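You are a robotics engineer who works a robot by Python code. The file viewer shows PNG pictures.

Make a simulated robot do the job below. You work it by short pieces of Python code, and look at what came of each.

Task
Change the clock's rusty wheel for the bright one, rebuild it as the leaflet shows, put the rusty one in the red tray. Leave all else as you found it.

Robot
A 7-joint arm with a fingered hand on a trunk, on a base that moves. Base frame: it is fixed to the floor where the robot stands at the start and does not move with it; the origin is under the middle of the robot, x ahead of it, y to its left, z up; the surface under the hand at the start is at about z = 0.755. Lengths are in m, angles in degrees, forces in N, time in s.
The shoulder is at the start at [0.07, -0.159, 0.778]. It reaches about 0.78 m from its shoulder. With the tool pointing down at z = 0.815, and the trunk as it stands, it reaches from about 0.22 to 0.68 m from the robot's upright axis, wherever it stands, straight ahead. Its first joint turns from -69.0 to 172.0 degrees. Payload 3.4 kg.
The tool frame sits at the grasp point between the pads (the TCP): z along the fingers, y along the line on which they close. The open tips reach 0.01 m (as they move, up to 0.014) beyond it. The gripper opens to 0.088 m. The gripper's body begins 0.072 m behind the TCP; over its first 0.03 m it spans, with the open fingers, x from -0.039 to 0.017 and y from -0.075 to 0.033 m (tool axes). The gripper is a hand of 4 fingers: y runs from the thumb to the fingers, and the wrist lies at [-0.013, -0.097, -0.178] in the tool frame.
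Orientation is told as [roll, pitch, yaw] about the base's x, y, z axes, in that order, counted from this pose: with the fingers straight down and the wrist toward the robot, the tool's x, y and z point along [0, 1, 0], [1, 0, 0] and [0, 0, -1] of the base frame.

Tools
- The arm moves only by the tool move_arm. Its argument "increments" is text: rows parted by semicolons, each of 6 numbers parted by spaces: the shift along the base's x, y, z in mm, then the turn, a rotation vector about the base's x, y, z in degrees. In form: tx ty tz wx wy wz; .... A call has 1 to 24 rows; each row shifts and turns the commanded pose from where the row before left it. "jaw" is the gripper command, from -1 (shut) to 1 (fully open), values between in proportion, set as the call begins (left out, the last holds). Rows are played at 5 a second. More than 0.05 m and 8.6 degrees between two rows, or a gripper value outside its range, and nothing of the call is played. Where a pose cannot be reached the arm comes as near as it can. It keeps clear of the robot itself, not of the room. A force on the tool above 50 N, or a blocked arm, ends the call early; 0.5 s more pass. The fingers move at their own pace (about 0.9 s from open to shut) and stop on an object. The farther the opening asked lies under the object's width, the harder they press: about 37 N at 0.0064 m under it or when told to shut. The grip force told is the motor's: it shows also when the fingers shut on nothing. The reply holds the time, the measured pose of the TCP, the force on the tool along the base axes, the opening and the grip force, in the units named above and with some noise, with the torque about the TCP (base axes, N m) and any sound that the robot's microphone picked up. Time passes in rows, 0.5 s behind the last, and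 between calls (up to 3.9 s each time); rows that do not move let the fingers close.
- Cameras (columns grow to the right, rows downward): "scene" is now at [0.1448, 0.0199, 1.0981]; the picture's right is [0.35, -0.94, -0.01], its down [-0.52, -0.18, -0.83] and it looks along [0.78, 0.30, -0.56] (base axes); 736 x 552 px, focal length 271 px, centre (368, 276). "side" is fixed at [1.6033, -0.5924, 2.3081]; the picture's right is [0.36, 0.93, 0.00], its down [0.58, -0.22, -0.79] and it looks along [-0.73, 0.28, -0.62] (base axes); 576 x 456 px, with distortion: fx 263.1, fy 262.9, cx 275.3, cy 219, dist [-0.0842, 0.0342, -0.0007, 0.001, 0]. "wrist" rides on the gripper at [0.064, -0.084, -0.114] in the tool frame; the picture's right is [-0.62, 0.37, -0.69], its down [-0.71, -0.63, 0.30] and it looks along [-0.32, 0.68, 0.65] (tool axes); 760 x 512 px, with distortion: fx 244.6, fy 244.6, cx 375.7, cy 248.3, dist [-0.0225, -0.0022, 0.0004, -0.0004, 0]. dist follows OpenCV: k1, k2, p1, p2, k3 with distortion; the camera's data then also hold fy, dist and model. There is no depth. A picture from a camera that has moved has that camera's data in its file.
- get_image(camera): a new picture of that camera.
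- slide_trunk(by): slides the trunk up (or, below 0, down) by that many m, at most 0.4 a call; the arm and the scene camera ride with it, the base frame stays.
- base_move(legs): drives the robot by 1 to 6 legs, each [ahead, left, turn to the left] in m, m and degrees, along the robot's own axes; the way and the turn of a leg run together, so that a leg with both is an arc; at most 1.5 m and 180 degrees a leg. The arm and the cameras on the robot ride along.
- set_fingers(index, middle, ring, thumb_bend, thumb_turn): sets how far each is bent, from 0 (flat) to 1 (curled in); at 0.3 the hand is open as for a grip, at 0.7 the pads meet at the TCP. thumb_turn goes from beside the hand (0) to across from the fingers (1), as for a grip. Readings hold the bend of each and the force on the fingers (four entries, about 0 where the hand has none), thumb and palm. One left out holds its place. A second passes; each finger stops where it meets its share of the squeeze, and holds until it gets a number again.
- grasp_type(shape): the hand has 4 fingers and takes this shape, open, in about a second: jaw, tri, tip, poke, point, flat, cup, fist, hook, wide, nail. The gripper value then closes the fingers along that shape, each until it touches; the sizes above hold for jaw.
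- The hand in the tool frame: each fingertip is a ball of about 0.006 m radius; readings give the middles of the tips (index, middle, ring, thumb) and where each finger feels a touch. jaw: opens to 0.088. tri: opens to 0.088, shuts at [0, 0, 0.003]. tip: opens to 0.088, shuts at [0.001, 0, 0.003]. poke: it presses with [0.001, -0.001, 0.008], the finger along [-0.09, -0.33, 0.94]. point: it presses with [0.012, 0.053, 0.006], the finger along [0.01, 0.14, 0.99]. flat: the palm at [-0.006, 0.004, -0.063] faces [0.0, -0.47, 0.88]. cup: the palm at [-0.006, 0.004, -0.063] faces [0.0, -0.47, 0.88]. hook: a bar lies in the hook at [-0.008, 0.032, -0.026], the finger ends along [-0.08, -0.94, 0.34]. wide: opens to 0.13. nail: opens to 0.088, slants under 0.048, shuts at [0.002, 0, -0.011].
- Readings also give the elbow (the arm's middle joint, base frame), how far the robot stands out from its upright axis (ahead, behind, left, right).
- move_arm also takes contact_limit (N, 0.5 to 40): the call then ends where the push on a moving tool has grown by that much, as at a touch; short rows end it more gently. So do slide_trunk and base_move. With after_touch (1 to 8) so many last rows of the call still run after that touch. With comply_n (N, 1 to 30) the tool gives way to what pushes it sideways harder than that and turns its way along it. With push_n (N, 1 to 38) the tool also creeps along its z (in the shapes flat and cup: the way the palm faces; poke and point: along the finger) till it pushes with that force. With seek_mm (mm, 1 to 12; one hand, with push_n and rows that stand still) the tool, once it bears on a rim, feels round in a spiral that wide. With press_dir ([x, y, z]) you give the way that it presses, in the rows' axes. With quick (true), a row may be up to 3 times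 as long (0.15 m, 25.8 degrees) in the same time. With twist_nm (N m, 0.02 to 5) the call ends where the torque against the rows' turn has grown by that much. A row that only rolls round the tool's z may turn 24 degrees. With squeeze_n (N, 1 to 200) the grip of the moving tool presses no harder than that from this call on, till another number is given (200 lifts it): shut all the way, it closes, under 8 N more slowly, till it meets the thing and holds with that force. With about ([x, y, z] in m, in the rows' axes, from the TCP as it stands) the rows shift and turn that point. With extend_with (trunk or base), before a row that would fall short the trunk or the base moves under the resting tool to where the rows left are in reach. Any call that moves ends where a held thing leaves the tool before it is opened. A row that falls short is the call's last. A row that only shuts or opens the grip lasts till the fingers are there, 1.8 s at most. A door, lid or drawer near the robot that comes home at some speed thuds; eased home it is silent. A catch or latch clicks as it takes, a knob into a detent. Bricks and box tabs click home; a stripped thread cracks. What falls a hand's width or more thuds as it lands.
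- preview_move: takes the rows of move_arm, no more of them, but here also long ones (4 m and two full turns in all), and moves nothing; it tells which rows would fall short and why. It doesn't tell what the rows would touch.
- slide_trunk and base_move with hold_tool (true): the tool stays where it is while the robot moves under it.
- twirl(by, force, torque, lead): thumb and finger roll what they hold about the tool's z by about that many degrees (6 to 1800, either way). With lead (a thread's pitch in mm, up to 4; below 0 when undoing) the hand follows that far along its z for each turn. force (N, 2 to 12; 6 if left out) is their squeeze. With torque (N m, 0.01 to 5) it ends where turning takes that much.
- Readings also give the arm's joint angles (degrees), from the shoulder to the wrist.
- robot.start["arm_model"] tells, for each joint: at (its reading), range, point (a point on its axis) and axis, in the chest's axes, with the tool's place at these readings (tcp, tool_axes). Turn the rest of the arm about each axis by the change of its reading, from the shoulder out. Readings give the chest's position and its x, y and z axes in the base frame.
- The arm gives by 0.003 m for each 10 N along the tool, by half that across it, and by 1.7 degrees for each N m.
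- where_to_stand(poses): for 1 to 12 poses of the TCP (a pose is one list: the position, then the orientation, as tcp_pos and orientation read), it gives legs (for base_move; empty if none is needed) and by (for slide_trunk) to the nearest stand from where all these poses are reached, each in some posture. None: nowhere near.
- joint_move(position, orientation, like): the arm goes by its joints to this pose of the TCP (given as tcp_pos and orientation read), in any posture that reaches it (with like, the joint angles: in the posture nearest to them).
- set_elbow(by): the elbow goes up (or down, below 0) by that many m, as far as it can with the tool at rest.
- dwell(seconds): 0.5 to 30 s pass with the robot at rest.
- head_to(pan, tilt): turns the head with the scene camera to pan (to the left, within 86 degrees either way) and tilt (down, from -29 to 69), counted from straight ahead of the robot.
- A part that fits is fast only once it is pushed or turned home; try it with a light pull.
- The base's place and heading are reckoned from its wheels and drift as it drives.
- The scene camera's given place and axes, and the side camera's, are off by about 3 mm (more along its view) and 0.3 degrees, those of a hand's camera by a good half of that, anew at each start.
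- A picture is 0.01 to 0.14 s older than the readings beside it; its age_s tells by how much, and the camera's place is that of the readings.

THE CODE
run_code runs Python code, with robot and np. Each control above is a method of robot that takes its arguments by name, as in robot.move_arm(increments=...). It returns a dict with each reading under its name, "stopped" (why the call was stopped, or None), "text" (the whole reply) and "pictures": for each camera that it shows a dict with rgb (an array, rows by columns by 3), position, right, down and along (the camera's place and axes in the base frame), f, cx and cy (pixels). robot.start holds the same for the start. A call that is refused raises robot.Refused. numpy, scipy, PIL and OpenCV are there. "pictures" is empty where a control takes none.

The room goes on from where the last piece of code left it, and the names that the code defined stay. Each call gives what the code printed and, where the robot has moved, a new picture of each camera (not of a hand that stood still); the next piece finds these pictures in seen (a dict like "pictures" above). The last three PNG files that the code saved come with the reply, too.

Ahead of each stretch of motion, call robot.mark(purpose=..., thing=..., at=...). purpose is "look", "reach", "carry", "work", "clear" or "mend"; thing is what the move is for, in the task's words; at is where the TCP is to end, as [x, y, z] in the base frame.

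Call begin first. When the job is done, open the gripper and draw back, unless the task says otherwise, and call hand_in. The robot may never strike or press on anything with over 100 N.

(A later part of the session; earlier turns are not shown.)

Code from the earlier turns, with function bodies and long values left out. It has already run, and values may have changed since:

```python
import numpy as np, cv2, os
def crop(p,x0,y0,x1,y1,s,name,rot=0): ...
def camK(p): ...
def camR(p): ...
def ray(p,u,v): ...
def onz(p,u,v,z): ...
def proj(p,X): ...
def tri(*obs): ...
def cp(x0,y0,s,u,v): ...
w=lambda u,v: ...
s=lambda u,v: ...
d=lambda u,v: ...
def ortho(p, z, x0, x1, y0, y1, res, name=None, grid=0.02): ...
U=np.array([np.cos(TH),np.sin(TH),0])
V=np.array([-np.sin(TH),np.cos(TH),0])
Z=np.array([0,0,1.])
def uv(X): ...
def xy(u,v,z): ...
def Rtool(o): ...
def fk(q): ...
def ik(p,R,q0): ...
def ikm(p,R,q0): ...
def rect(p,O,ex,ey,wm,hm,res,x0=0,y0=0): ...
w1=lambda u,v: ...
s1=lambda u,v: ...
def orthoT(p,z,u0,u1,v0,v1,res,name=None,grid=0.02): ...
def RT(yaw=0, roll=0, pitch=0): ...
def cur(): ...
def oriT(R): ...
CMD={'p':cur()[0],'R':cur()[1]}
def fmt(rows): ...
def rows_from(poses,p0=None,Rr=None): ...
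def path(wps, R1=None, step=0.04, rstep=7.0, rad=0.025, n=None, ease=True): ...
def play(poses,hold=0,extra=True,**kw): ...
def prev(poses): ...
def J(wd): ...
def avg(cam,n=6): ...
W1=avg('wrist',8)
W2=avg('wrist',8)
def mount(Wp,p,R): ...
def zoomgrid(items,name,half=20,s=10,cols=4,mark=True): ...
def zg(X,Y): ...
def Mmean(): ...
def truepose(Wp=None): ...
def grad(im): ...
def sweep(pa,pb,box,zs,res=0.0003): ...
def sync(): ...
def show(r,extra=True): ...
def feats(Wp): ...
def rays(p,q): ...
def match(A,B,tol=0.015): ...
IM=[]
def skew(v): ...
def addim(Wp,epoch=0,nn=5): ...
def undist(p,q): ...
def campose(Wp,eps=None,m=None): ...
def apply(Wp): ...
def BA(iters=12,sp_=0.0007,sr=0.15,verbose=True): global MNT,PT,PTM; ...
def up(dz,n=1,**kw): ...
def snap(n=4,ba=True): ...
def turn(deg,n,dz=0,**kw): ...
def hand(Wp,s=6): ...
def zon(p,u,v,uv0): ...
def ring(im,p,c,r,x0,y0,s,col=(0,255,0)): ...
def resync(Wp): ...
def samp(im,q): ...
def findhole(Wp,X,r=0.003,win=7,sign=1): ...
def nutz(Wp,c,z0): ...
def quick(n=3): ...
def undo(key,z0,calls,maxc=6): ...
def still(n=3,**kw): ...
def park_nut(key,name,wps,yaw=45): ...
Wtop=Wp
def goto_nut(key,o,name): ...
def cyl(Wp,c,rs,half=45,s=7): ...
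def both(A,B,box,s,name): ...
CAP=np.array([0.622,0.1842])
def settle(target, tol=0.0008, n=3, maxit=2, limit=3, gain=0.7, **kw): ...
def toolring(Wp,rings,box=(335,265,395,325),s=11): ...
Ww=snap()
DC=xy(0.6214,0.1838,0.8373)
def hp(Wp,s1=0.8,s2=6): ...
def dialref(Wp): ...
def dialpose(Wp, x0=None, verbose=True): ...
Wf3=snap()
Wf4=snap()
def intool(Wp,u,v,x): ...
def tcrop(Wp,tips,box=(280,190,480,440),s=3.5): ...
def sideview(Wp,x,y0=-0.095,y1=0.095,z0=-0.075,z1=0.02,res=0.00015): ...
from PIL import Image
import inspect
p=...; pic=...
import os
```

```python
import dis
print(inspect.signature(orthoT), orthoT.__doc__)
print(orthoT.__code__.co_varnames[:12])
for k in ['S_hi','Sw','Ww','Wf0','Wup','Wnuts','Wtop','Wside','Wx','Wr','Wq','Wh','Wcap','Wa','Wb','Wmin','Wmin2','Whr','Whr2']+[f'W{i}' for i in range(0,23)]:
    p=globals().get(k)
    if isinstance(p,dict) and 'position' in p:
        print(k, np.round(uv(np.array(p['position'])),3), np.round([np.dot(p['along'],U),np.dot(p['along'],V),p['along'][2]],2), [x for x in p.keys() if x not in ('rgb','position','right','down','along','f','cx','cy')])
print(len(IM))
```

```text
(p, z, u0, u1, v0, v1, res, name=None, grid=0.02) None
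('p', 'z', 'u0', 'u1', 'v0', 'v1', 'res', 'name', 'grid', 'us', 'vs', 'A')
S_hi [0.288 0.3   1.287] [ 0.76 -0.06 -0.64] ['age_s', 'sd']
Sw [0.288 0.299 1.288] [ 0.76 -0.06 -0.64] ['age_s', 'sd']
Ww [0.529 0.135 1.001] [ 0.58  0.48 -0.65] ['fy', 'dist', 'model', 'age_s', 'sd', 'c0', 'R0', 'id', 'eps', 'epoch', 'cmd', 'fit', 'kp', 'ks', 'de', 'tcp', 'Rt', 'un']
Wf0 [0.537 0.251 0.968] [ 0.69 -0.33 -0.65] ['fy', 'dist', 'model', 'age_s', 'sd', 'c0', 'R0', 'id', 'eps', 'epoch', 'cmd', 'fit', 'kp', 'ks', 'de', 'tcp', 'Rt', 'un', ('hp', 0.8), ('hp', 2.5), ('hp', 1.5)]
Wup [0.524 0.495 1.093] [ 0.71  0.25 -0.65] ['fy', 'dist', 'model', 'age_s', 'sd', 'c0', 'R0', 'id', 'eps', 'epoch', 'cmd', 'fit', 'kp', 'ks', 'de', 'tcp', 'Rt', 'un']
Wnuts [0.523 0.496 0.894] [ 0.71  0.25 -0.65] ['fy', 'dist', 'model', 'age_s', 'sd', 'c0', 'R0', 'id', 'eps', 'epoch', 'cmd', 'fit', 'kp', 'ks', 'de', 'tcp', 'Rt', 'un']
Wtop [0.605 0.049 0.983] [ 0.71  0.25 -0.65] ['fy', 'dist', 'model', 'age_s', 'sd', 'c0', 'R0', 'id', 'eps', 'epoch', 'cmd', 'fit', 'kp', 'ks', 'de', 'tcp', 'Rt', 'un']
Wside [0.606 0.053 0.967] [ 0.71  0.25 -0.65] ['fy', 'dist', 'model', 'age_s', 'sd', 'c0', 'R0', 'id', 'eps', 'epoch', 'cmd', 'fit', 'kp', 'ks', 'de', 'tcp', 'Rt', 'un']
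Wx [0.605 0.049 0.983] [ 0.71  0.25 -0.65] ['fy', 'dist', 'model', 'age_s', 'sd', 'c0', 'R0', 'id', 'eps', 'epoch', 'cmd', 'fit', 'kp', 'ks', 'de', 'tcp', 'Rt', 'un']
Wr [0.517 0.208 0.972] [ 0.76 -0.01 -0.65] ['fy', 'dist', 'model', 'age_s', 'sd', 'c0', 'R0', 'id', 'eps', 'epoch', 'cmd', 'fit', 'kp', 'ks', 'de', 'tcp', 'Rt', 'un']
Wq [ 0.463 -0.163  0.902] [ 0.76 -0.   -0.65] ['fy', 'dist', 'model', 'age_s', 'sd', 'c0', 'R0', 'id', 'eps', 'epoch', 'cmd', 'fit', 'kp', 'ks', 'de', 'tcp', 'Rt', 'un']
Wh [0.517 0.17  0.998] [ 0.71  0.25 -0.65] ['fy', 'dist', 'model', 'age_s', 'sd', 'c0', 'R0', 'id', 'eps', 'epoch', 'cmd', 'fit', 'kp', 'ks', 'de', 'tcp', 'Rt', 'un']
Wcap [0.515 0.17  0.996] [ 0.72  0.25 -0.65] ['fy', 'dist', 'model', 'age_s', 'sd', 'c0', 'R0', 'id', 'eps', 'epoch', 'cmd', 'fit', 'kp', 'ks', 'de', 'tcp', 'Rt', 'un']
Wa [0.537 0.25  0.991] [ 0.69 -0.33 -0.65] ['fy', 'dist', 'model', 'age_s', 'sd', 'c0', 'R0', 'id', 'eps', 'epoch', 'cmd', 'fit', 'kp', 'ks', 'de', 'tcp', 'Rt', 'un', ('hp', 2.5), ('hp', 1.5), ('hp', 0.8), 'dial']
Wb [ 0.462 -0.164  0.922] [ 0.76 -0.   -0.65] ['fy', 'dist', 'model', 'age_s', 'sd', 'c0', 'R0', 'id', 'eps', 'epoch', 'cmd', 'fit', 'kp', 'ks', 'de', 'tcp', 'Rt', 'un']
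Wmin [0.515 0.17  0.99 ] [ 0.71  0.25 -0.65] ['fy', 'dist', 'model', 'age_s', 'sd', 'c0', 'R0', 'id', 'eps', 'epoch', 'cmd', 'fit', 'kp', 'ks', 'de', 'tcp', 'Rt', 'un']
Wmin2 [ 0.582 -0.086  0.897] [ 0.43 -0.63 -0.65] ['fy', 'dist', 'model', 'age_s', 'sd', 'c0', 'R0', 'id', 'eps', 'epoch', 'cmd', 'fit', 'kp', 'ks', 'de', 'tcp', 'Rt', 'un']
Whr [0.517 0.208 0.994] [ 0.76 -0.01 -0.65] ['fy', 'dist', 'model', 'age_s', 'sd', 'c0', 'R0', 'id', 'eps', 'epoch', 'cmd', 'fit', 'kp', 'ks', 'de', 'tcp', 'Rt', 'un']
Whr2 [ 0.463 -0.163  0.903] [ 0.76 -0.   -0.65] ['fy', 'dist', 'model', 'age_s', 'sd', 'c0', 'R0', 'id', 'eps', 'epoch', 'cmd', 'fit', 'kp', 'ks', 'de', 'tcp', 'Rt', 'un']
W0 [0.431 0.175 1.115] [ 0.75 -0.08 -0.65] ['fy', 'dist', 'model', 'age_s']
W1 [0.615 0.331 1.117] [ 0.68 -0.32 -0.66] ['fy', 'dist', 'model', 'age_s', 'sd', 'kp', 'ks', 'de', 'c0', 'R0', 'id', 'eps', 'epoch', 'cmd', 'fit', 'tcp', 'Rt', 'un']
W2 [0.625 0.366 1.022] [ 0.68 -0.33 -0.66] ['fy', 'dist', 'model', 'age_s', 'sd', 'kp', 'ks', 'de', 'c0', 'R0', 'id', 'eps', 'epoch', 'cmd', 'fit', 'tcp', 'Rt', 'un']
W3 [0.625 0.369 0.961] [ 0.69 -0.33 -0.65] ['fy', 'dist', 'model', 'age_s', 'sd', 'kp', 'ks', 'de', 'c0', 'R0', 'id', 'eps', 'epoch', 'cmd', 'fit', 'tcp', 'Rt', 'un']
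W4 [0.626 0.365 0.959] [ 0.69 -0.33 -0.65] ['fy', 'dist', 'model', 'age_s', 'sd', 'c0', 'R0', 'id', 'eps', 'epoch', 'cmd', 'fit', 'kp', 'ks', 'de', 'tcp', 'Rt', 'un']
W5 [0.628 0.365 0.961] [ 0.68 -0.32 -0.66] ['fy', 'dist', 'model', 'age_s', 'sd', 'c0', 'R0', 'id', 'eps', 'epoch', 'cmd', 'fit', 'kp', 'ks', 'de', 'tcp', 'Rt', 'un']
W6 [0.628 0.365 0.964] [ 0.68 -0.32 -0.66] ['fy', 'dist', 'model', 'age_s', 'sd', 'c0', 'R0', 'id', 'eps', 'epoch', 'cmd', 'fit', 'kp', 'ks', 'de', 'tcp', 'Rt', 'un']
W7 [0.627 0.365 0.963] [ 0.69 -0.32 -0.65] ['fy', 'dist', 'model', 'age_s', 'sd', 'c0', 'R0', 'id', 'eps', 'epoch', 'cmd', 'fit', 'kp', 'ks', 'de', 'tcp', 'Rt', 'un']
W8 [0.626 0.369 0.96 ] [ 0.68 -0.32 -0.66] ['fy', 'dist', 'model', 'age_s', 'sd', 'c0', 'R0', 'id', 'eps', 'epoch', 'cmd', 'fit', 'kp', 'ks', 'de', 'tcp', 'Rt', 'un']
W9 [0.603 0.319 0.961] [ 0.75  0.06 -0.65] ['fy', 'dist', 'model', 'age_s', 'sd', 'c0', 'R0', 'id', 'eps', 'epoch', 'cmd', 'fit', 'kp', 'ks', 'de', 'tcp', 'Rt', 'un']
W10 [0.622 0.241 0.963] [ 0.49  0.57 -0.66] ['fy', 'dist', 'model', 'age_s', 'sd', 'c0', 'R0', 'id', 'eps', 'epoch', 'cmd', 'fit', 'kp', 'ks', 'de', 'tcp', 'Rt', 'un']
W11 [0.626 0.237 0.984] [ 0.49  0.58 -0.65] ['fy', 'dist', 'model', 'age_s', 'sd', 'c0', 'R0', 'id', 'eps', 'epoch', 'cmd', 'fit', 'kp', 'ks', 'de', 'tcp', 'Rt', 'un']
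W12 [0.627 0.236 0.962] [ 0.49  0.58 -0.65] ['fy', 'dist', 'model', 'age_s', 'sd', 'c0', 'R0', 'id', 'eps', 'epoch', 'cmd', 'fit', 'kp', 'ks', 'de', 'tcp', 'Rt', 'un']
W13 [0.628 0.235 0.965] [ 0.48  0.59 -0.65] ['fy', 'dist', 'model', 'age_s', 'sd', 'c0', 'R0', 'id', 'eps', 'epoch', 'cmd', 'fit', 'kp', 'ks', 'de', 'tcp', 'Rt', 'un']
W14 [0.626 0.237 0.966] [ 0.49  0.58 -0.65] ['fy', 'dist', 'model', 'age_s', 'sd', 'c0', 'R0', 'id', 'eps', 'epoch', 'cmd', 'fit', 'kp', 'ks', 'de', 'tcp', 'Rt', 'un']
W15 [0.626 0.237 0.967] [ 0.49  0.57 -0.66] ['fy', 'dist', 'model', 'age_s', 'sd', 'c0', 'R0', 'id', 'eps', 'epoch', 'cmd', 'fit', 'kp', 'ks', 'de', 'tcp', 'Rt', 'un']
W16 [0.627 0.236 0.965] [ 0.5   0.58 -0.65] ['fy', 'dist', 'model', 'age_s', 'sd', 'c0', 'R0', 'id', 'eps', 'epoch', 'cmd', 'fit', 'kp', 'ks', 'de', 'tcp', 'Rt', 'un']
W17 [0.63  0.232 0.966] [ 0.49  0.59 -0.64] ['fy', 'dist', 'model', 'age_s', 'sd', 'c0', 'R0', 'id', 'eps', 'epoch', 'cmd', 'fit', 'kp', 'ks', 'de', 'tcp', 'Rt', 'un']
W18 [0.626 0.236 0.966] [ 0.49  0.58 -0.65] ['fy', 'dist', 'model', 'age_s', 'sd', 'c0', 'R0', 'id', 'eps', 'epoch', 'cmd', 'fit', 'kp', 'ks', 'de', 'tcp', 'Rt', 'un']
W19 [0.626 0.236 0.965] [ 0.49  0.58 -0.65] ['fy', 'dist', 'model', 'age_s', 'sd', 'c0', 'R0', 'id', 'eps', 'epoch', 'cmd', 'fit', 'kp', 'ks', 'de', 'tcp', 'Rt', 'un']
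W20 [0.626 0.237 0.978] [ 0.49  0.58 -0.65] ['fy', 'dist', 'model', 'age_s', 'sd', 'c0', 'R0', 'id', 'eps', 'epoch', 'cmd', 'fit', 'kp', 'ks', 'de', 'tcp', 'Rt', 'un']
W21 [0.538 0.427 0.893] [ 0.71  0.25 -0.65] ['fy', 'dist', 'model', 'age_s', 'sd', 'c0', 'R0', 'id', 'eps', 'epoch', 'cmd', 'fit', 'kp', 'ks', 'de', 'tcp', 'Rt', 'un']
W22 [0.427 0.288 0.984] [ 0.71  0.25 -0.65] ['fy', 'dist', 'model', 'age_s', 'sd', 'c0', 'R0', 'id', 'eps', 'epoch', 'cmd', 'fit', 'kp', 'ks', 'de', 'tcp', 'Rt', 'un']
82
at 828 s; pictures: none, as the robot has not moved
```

```python
orthoT(Wtop,0.828,0.50,0.76,0.03,0.33,0.0003,'/tmp/o1.png')
orthoT(Ww,0.828,0.50,0.76,0.03,0.33,0.0003,'/tmp/o2.png')
orthoT(W1,0.828,0.50,0.76,0.03,0.33,0.0003,'/tmp/o3.png')
```

```text
at 828 s; pictures: o1.png, o2.png, o3.png
```

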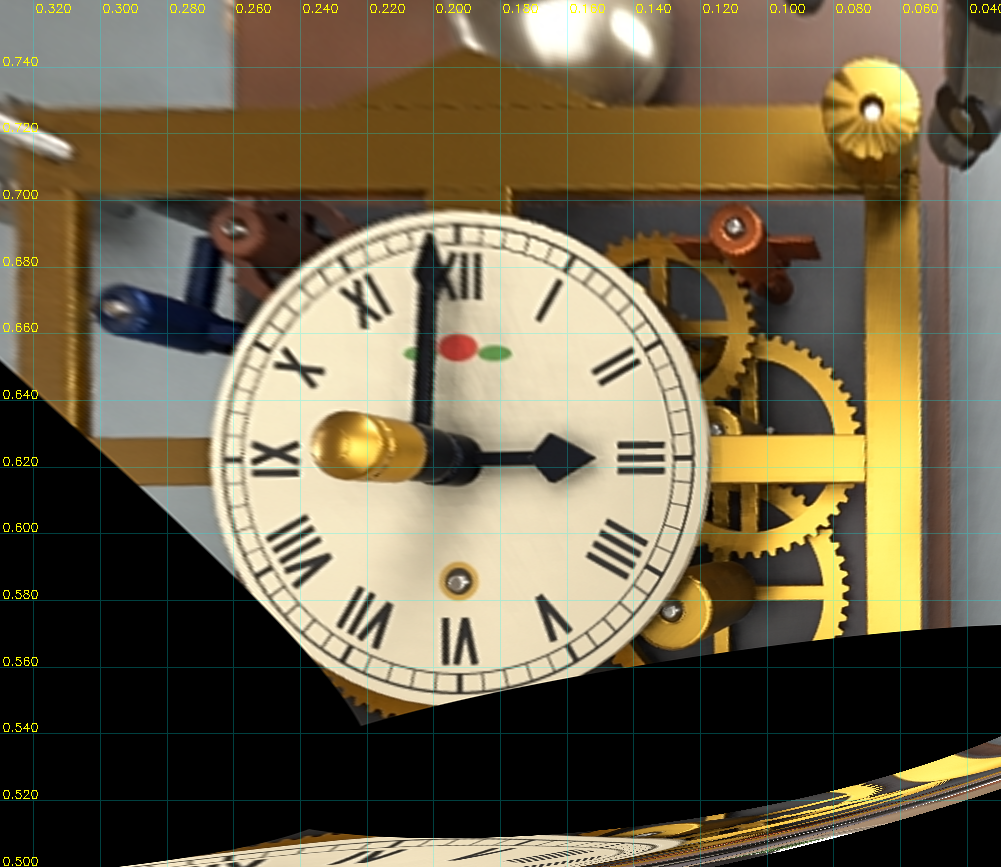

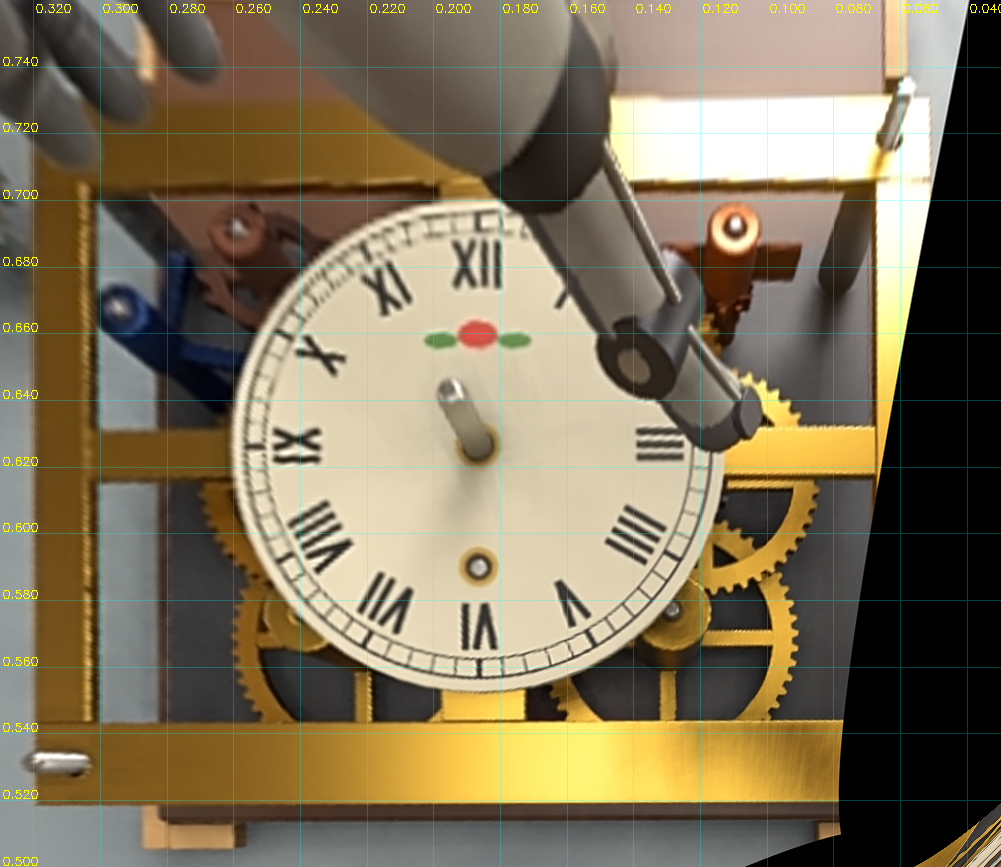

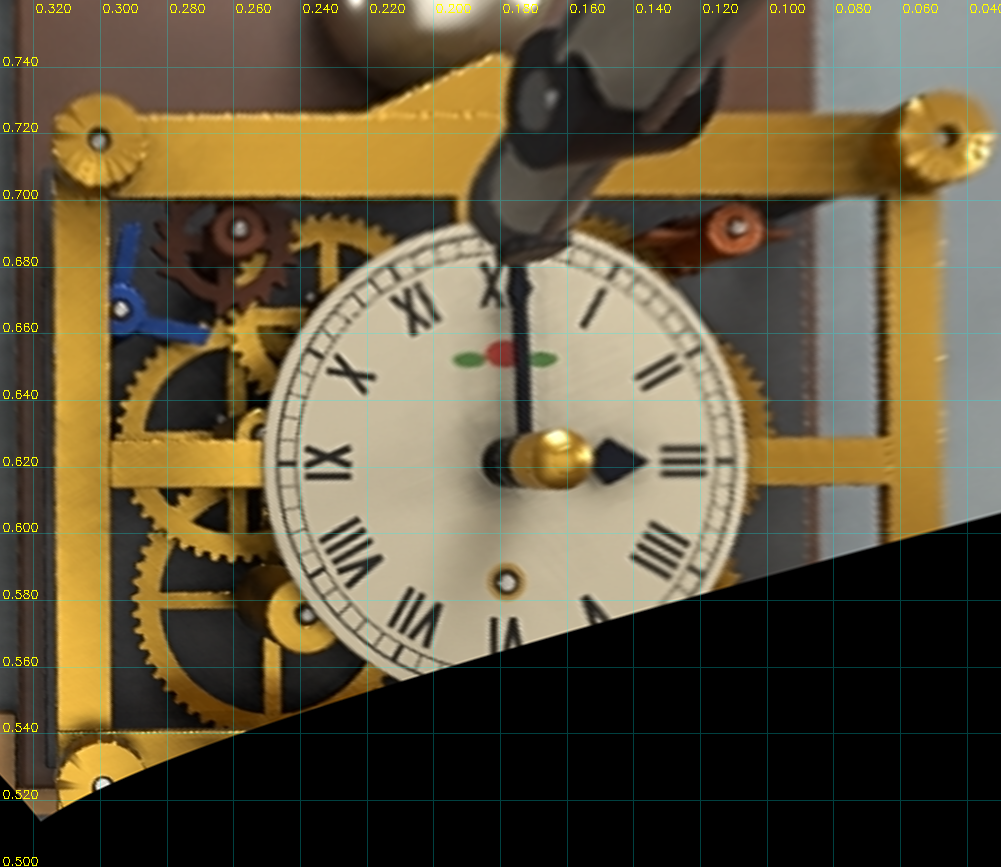

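```python
print(CMD)
Rg=RT(-40,0,6)
print(np.round(np.array([U,V,Z])@Rg,3))
tgt=xy(0.6373,0.1712,0.892)
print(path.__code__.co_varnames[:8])
ps=path([xy(0.6215,0.1842,0.874),tgt],Rg,rad=0.008)
print(len(ps)); print(prev(ps))
```

```text
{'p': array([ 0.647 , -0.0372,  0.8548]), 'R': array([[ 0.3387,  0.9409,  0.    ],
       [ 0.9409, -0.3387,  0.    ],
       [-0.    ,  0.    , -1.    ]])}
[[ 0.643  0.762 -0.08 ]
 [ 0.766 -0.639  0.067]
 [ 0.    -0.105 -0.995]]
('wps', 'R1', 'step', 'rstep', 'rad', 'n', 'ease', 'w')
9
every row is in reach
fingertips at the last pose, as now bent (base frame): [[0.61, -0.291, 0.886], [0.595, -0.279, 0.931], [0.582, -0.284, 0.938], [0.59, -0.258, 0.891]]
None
at 828 s; pictures: scene, wrist, side
```

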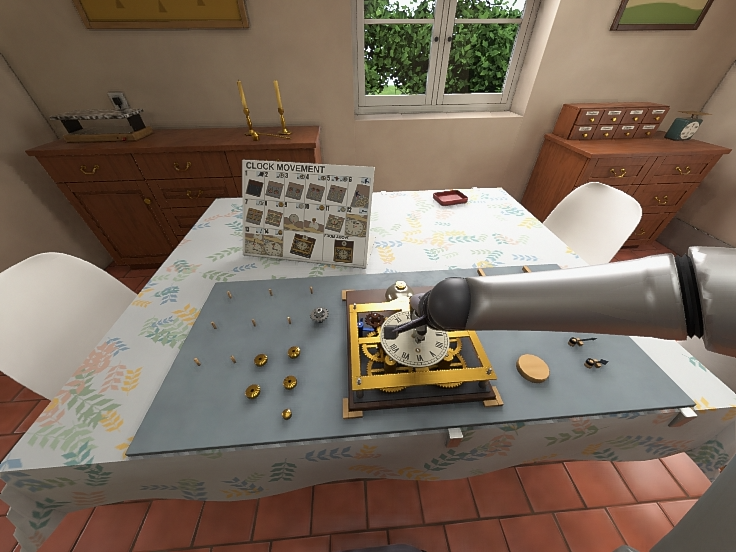

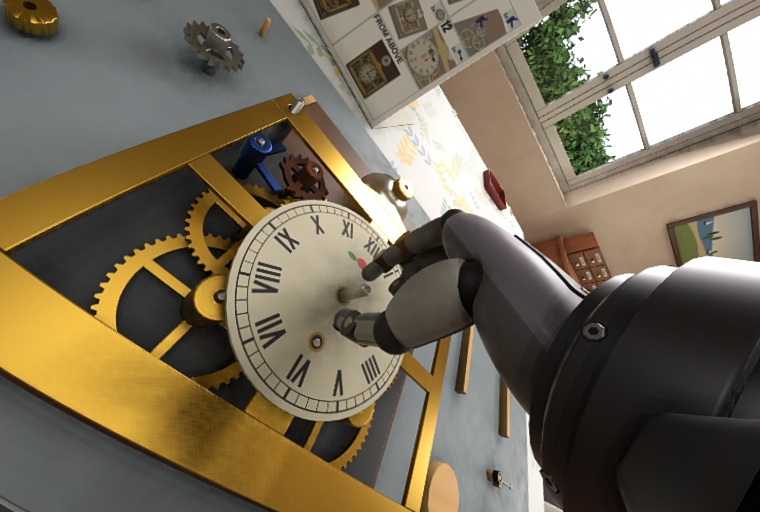

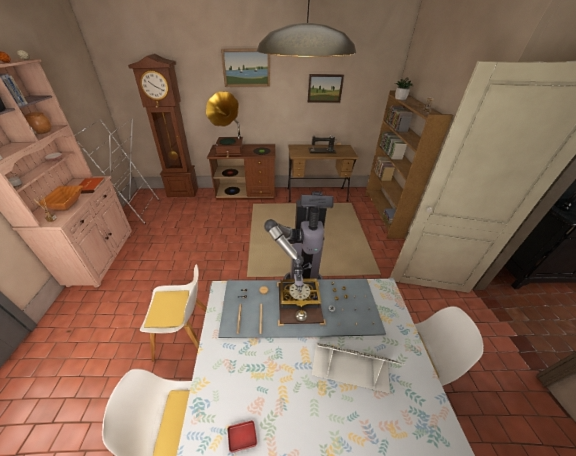

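```python
ps=path([(0.6215,0.1842,0.876),(0.6373,0.1712,0.890)],Rg,rad=0.008)
for p_,R_ in ps: print(np.round(uv(p_),4), np.round(oriT(R_),1))
prev(ps)
```

```text
[0.6214 0.1842 0.8582] [ 0.1  0.4 -3. ]
[0.6214 0.1842 0.8635] [ 0.3  1.1 -7.7]
[0.6216 0.1841 0.87  ] [  0.5   2.  -13.6]
[0.6235 0.1825 0.8767] [  0.5   3.  -20. ]
[0.6276 0.1792 0.8814] [  0.5   4.  -26.4]
[0.6318 0.1757 0.8851] [  0.3   4.9 -32.2]
[0.6351 0.173  0.8881] [  0.1   5.6 -37. ]
[0.6373 0.1712 0.89  ] [ -0.   6. -40.]
every row is in reach
fingertips at the last pose, as now bent (base frame): [[0.667, -0.071, 0.884], [0.652, -0.06, 0.929], [0.639, -0.065, 0.936], [0.648, -0.038, 0.889]]
at 828 s; pictures: scene, wrist, side
```

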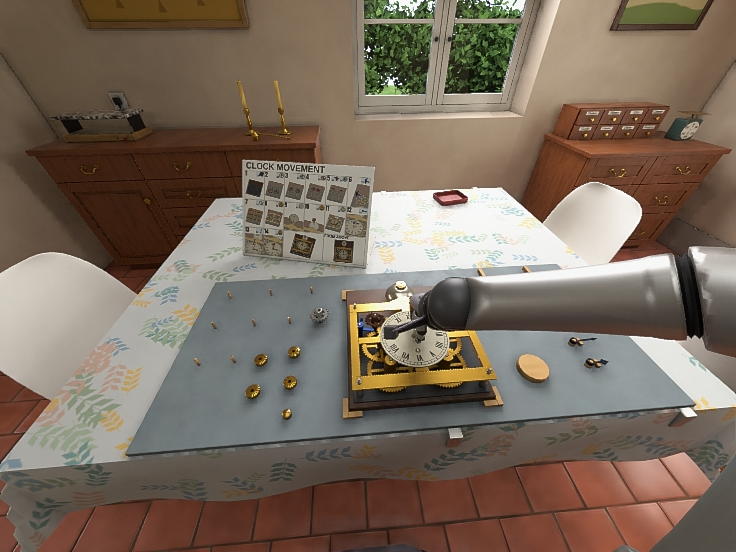

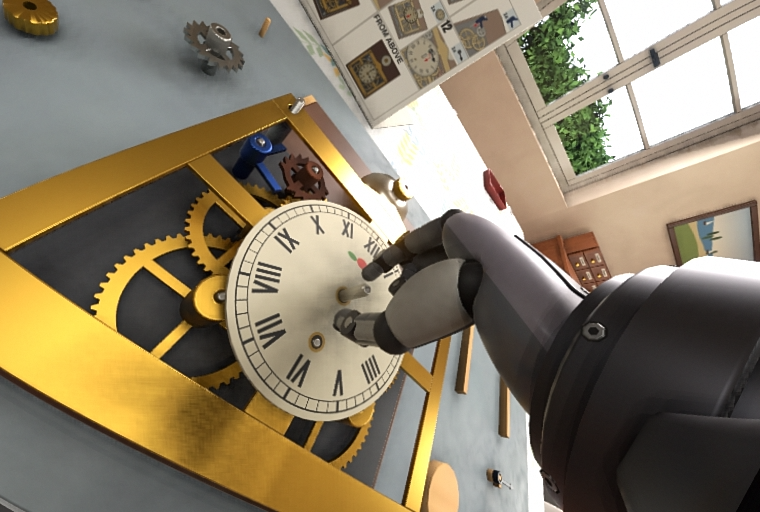

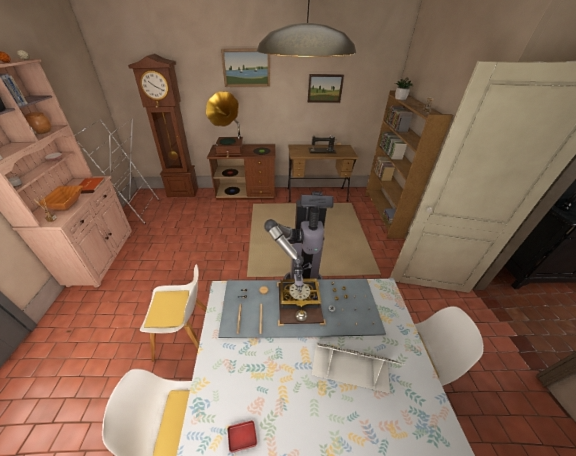

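```python
robot.mark(purpose='reach',thing="clock's frame with its dial",at=list(xy(0.6373,0.1712,0.845)))
r=play(ps)
r=robot.grasp_type(shape='jaw'); print(r['fingertips'],r['bend'])
r=robot.set_fingers(index=0.25,middle=0.25,ring=0.25,thumb_bend=0.47); show(r); print(r['fingertips'],r['bend'])
Wg0=snap()
print(np.round(uv(Wg0['tcp']),4),np.round(oriT(Wg0['Rt']),2))
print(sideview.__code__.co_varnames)
im=sideview(Wg0,0.002); print(type(im))
```

```text
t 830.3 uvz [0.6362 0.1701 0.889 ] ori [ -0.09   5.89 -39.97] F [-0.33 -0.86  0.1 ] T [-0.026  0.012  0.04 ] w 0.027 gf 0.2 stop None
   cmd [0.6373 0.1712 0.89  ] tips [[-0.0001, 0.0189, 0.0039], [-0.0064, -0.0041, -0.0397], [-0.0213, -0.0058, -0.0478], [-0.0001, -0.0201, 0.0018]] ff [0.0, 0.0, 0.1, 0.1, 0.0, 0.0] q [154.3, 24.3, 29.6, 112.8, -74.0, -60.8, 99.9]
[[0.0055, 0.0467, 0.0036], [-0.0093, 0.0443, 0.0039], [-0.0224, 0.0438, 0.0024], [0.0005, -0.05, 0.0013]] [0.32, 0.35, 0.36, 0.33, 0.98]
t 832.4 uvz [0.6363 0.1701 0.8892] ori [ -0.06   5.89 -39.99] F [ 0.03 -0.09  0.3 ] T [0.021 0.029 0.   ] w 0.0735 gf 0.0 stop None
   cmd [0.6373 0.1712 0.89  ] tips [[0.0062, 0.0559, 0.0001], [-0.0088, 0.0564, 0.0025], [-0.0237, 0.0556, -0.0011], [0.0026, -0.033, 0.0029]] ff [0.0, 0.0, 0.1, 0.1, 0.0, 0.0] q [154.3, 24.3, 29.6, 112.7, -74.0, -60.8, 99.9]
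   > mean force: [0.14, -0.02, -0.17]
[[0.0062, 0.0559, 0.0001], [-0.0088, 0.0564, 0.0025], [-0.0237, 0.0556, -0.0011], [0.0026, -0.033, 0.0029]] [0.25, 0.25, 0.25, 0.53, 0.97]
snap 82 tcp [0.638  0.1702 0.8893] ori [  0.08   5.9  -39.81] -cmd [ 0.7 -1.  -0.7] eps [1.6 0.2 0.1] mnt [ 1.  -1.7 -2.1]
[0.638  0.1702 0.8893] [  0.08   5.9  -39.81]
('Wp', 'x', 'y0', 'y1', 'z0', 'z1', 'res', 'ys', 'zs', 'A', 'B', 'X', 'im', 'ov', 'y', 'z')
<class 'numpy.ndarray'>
at 832 s; pictures: scene, wrist, side
```

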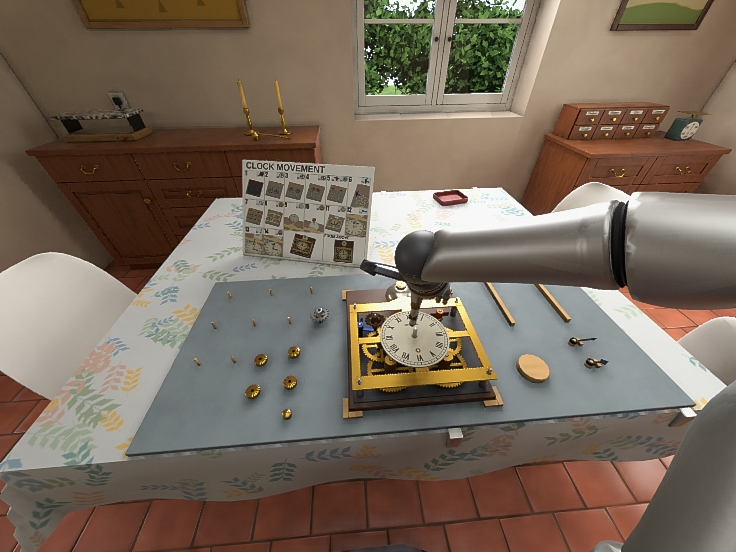

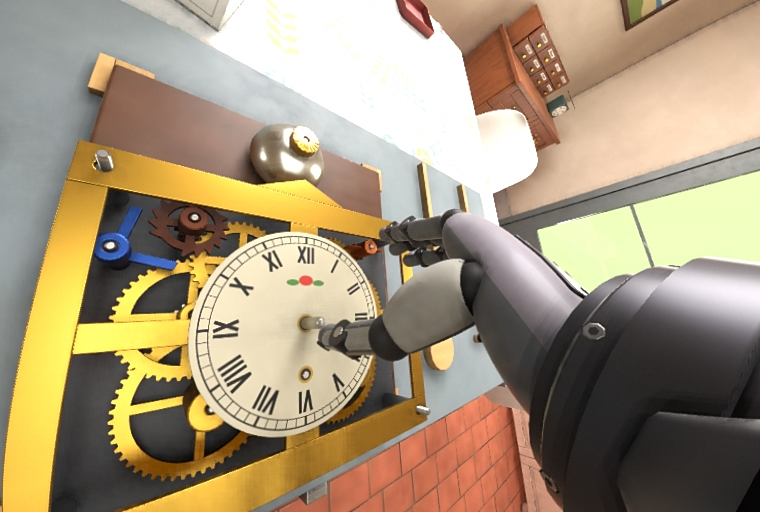

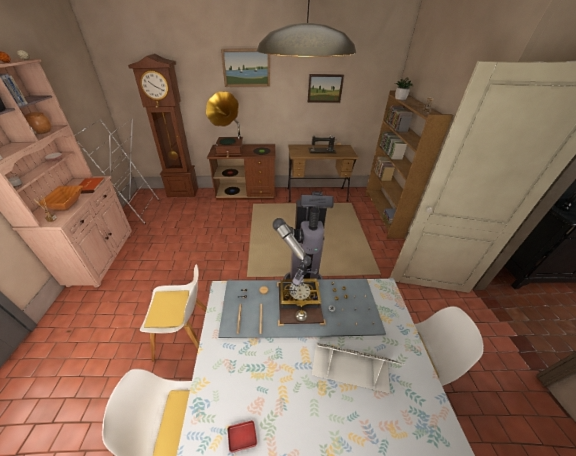

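```python
Image.fromarray(im.astype(np.uint8)).save('/tmp/sv.png')
crop(Wg0,280,200,440,380,6,'/tmp/c1.png')
x=dialpose(Wg0); print(x)
print(DC)
print(r['text'])
```

```text
dial shift mm [ 16.45 -19.25  32.22] rot [ -1.06  -3.36 -41.7 ] res 1.34 | in tool mm [-4.47  5.57 19.34]
[  0.0164  -0.0192   0.0322  -1.0569  -3.3628 -41.703 ]
[ 0.6469 -0.0376  0.8373]
clock: 832.4
tcp_pos: [0.6574, -0.0556, 0.8894]
orientation: [0.0, 6.0, -59.8]
wrist_force: [0.0, -0.1, 0.3]
mean force: [0.14, -0.02, -0.17]
wrist_torque: [0.03, 0.02, 0.0]
grip_width: 0.0735
grip_force: 0.0
shape: fingers
bend: [0.25, 0.25, 0.25, 0.53, 0.97]
finger forces: [0.0, 0.0, 0.1, 0.1, 0.0, 0.0]
fingertips: [[0.0062, 0.0559, 0.0001], [-0.0088, 0.0564, 0.0025], [-0.0237, 0.0556, -0.0011], [0.0026, -0.033, 0.0029]]
joint angles: [154.3, 24.3, 29.6, 112.7, -74.0, -60.8, 99.9]
elbow: [0.3552, -0.0765, 1.2011]
trunk travel left (down, up): [-0.6, 0.24]
robot x, y, heading: [0.246, 0.2356, -19.2]
stands out: [0.539, 0.235, 0.259, 0.332]
chest position: [0.2484, 0.2374, 0.9765]
chest axes: [[0.9442, -0.3294, -0.0005], [0.3294, 0.9442, 0.001], [0.0001, -0.0011, 1.0]]
head pan, tilt: [-4.9, 40.0]
at 832 s; pictures: sv.png, c1.png
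```

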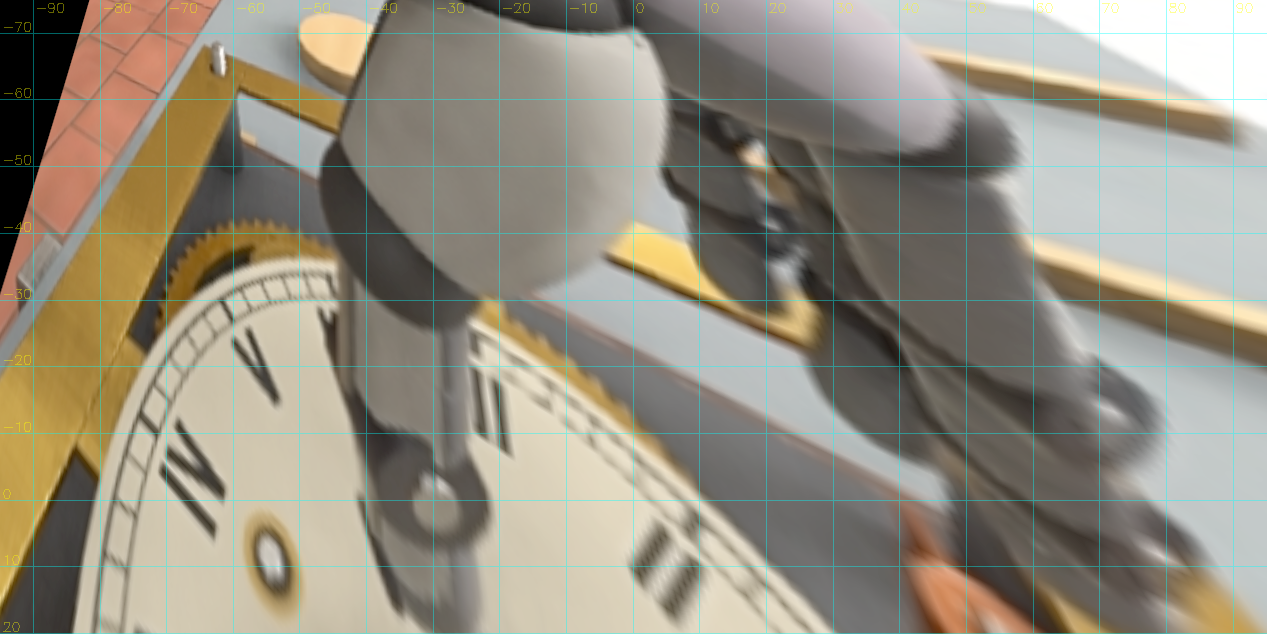

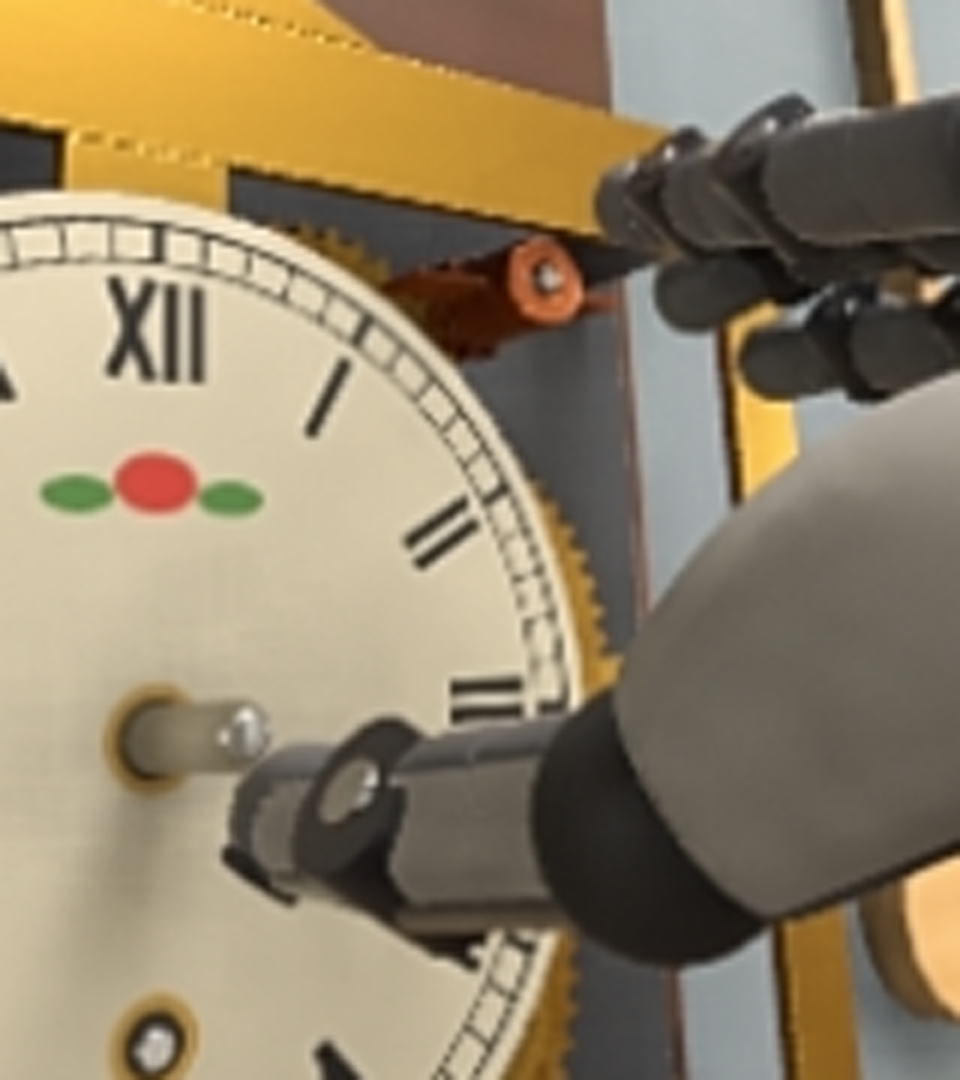

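```python
x=dialpose(Wg0,np.zeros(6)); print(x)
x=dialpose(Wg0,x); print(x)
print(np.round(uv(DC),4))
Wnow=pic
def circ(c,R,z,n=72): 
    a=np.linspace(0,2*np.pi,n)
    return np.array([xy(c[0]+R*np.cos(t),c[1]+R*np.sin(t),z) for t in a])
def overlay(Wp,curves,box,s,name=None,cols=None):
    x0,y0,x1,y1=box
    im=cv2.resize(np.ascontiguousarray(Wp['rgb'][y0:y1,x0:x1]).astype(np.uint8),None,fx=s,fy=s,interpolation=cv2.INTER_CUBIC)
    for i,c in enumerate(curves):
        q=np.array([proj(Wp,X_) for X_ in c]).reshape(-1,2)
        q=(q-[x0,y0]+0.5)*s-0.5
        col=(255,0,0) if cols is None else cols[i]
        cv2.polylines(im,[np.round(q*16).astype(np.int32)],False,col,1,cv2.LINE_AA,4)
    if name: Image.fromarray(im).save(name)
    return im
PC=(0.6214,0.1849)
overlay(Wg0,[circ(PC,0.004,0.8373),circ(PC,0.004,0.859),circ(PC,0.003,0.861),circ(PC,0.0695,0.8373,200)],(290,305,335,340),22,'/tmp/c1.png')
overlay(Wg0,[circ(PC,0.0695,0.8373,200)],(180,220,390,445),5,'/tmp/c2.png');
```

```text
dial shift mm [0.04 0.61 0.05] rot [ 0.26 -0.22  0.04] res 0.4 | in tool mm [  0.23 -16.31  53.94]
[ 0.      0.0006  0.0001  0.2611 -0.2155  0.0448]
dial shift mm [0.04 0.61 0.07] rot [ 0.26 -0.23  0.05] res 0.4 | in tool mm [  0.23 -16.31  53.92]
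[ 0.      0.0006  0.0001  0.2579 -0.2337  0.0459]
[0.6214 0.1838 0.8373]
at 832 s; pictures: c1.png, c2.png
```

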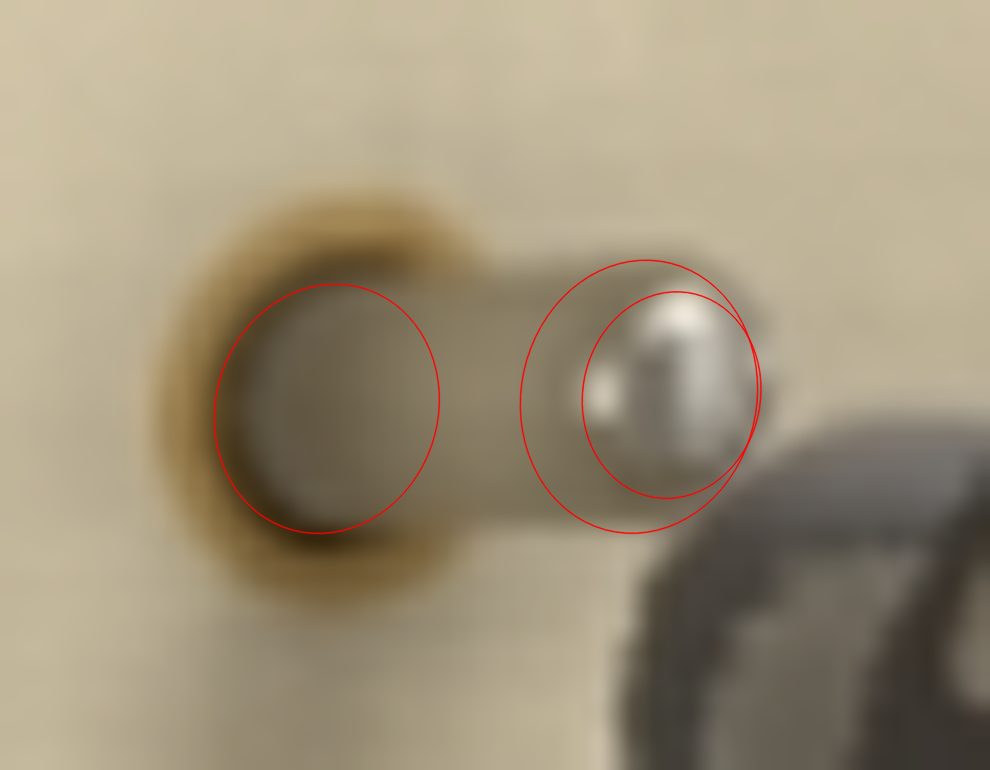

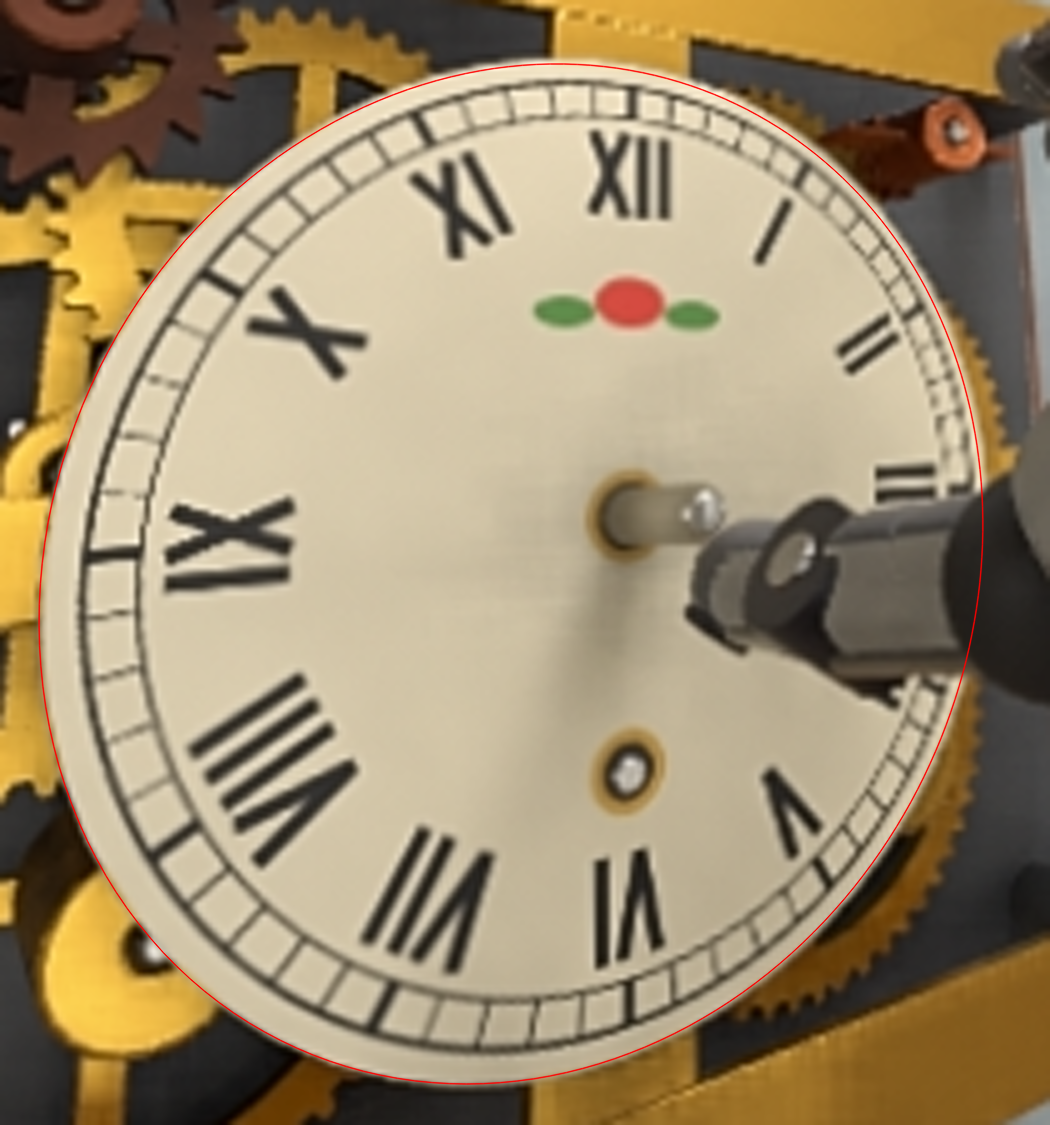

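```python
PC=(0.6217,0.1845)
r=robot.set_fingers(thumb_bend=0.41,thumb_turn=1.0,index=0.24,middle=0.24,ring=0.24); print(r['fingertips'],r['bend'])
Rg=RT(-40,0,7.5)
TT=np.array([U,V,Z])
Rt=TT@Rg
xth=r['fingertips'][3][0]
# post axis in the tool frame, at the thumb's level
pt=np.array([xth+0.0006-0.0008,-0.0215,0.003])
tcp=np.array([PC[0],PC[1],0])-Rt@pt; tcp[2]=0.8435
print(np.round(tcp,4))
for t_ in r['fingertips']:
    w_=tcp+Rt@np.array(t_); print(np.round(w_,4),'radius',round(np.hypot(w_[0]-PC[0],w_[1]-PC[1]),4),'ang',round(np.degrees(np.arctan2(w_[1]-PC[1],w_[0]-PC[0])),1))
GT=tcp.copy()
err=uv(Wg0['tcp'])-uv(CMD['p']); print(err)
ps=path([(GT[0]-err[0],GT[1]-err[1],0.872),(GT[0]-err[0],GT[1]-err[1],0.852)],Rg,rad=0.005,n=7)
r=play(ps,hold=1,contact_limit=4,squeeze_n=4)
Wg1=snap(); x=dialpose(Wg1,np.zeros(6))
def tipinfo(Wp,r,PC=PC):
    for t_ in r['fingertips']:
        w_=uv(Wp['tcp']+Wp['Rt']@np.array(t_)); print('  tip',np.round(w_,4),'radius',round(np.hypot(w_[0]-PC[0],w_[1]-PC[1]),4),'ang',round(np.degrees(np.arctan2(w_[1]-PC[1],w_[0]-PC[0])),1))
tipinfo(Wg1,r)
crop(Wg1,290,200,450,380,6,'/tmp/c1.png')
```

```text
[[0.006, 0.0546, 0.0002], [-0.009, 0.0595, 0.0019], [-0.0237, 0.0574, -0.002], [0.0003, -0.0388, 0.0027]] [0.25, 0.24, 0.24, 0.39, 0.98]
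[0.6383 0.1705 0.8435]
[0.6836 0.1403 0.8362] radius 0.076 ang -35.6
[0.6775 0.1258 0.8338] radius 0.081 ang -46.5
[0.6668 0.1156 0.838 ] radius 0.0824 ang -56.8
[0.6087 0.1957 0.8459] radius 0.0171 ang 139.3
[ 0.0007 -0.001  -0.0007]
t 835.6 uvz [0.6374 0.1701 0.8521] ori [ -0.17   7.14 -39.95] F [-0.46 -0.49 -0.4 ] T [-0.022  0.003  0.   ] w 0.081 gf 0.1 stop None
   cmd [0.6376 0.1714 0.852 ] tips [[0.006, 0.0546, 0.0002], [-0.009, 0.0595, 0.0019], [-0.0237, 0.0574, -0.002], [-0.0003, -0.0416, 0.0022]] ff [0.1, 0.1, 0.0, 0.0, 0.0, 0.0] q [149.8, 23.8, 28.1, 114.0, -78.0, -57.0, 104.3]
snap 83 tcp [0.6385 0.1696 0.8512] ori [ -0.14   7.14 -39.86] -cmd [ 0.9 -1.9 -0.8] eps [ 1.1 -0.5 -0.9] mnt [ 1.  -1.6 -2.1]
dial shift mm [-0.05  0.48 -0.01] rot [ 0.2  -0.17  0.06] res 0.47 | in tool mm [  0.34 -20.69  16.61]
  tip [0.6839 0.1395 0.8442] radius 0.0768 ang -35.9
  tip [0.6779 0.125  0.842 ] radius 0.0818 ang -46.7
  tip [0.6672 0.1147 0.8461] radius 0.0833 ang -56.9
  tip [0.6064 0.196  0.8542] radius 0.0191 ang 143.1
at 836 s; pictures: scene, wrist, side, c1.png
```

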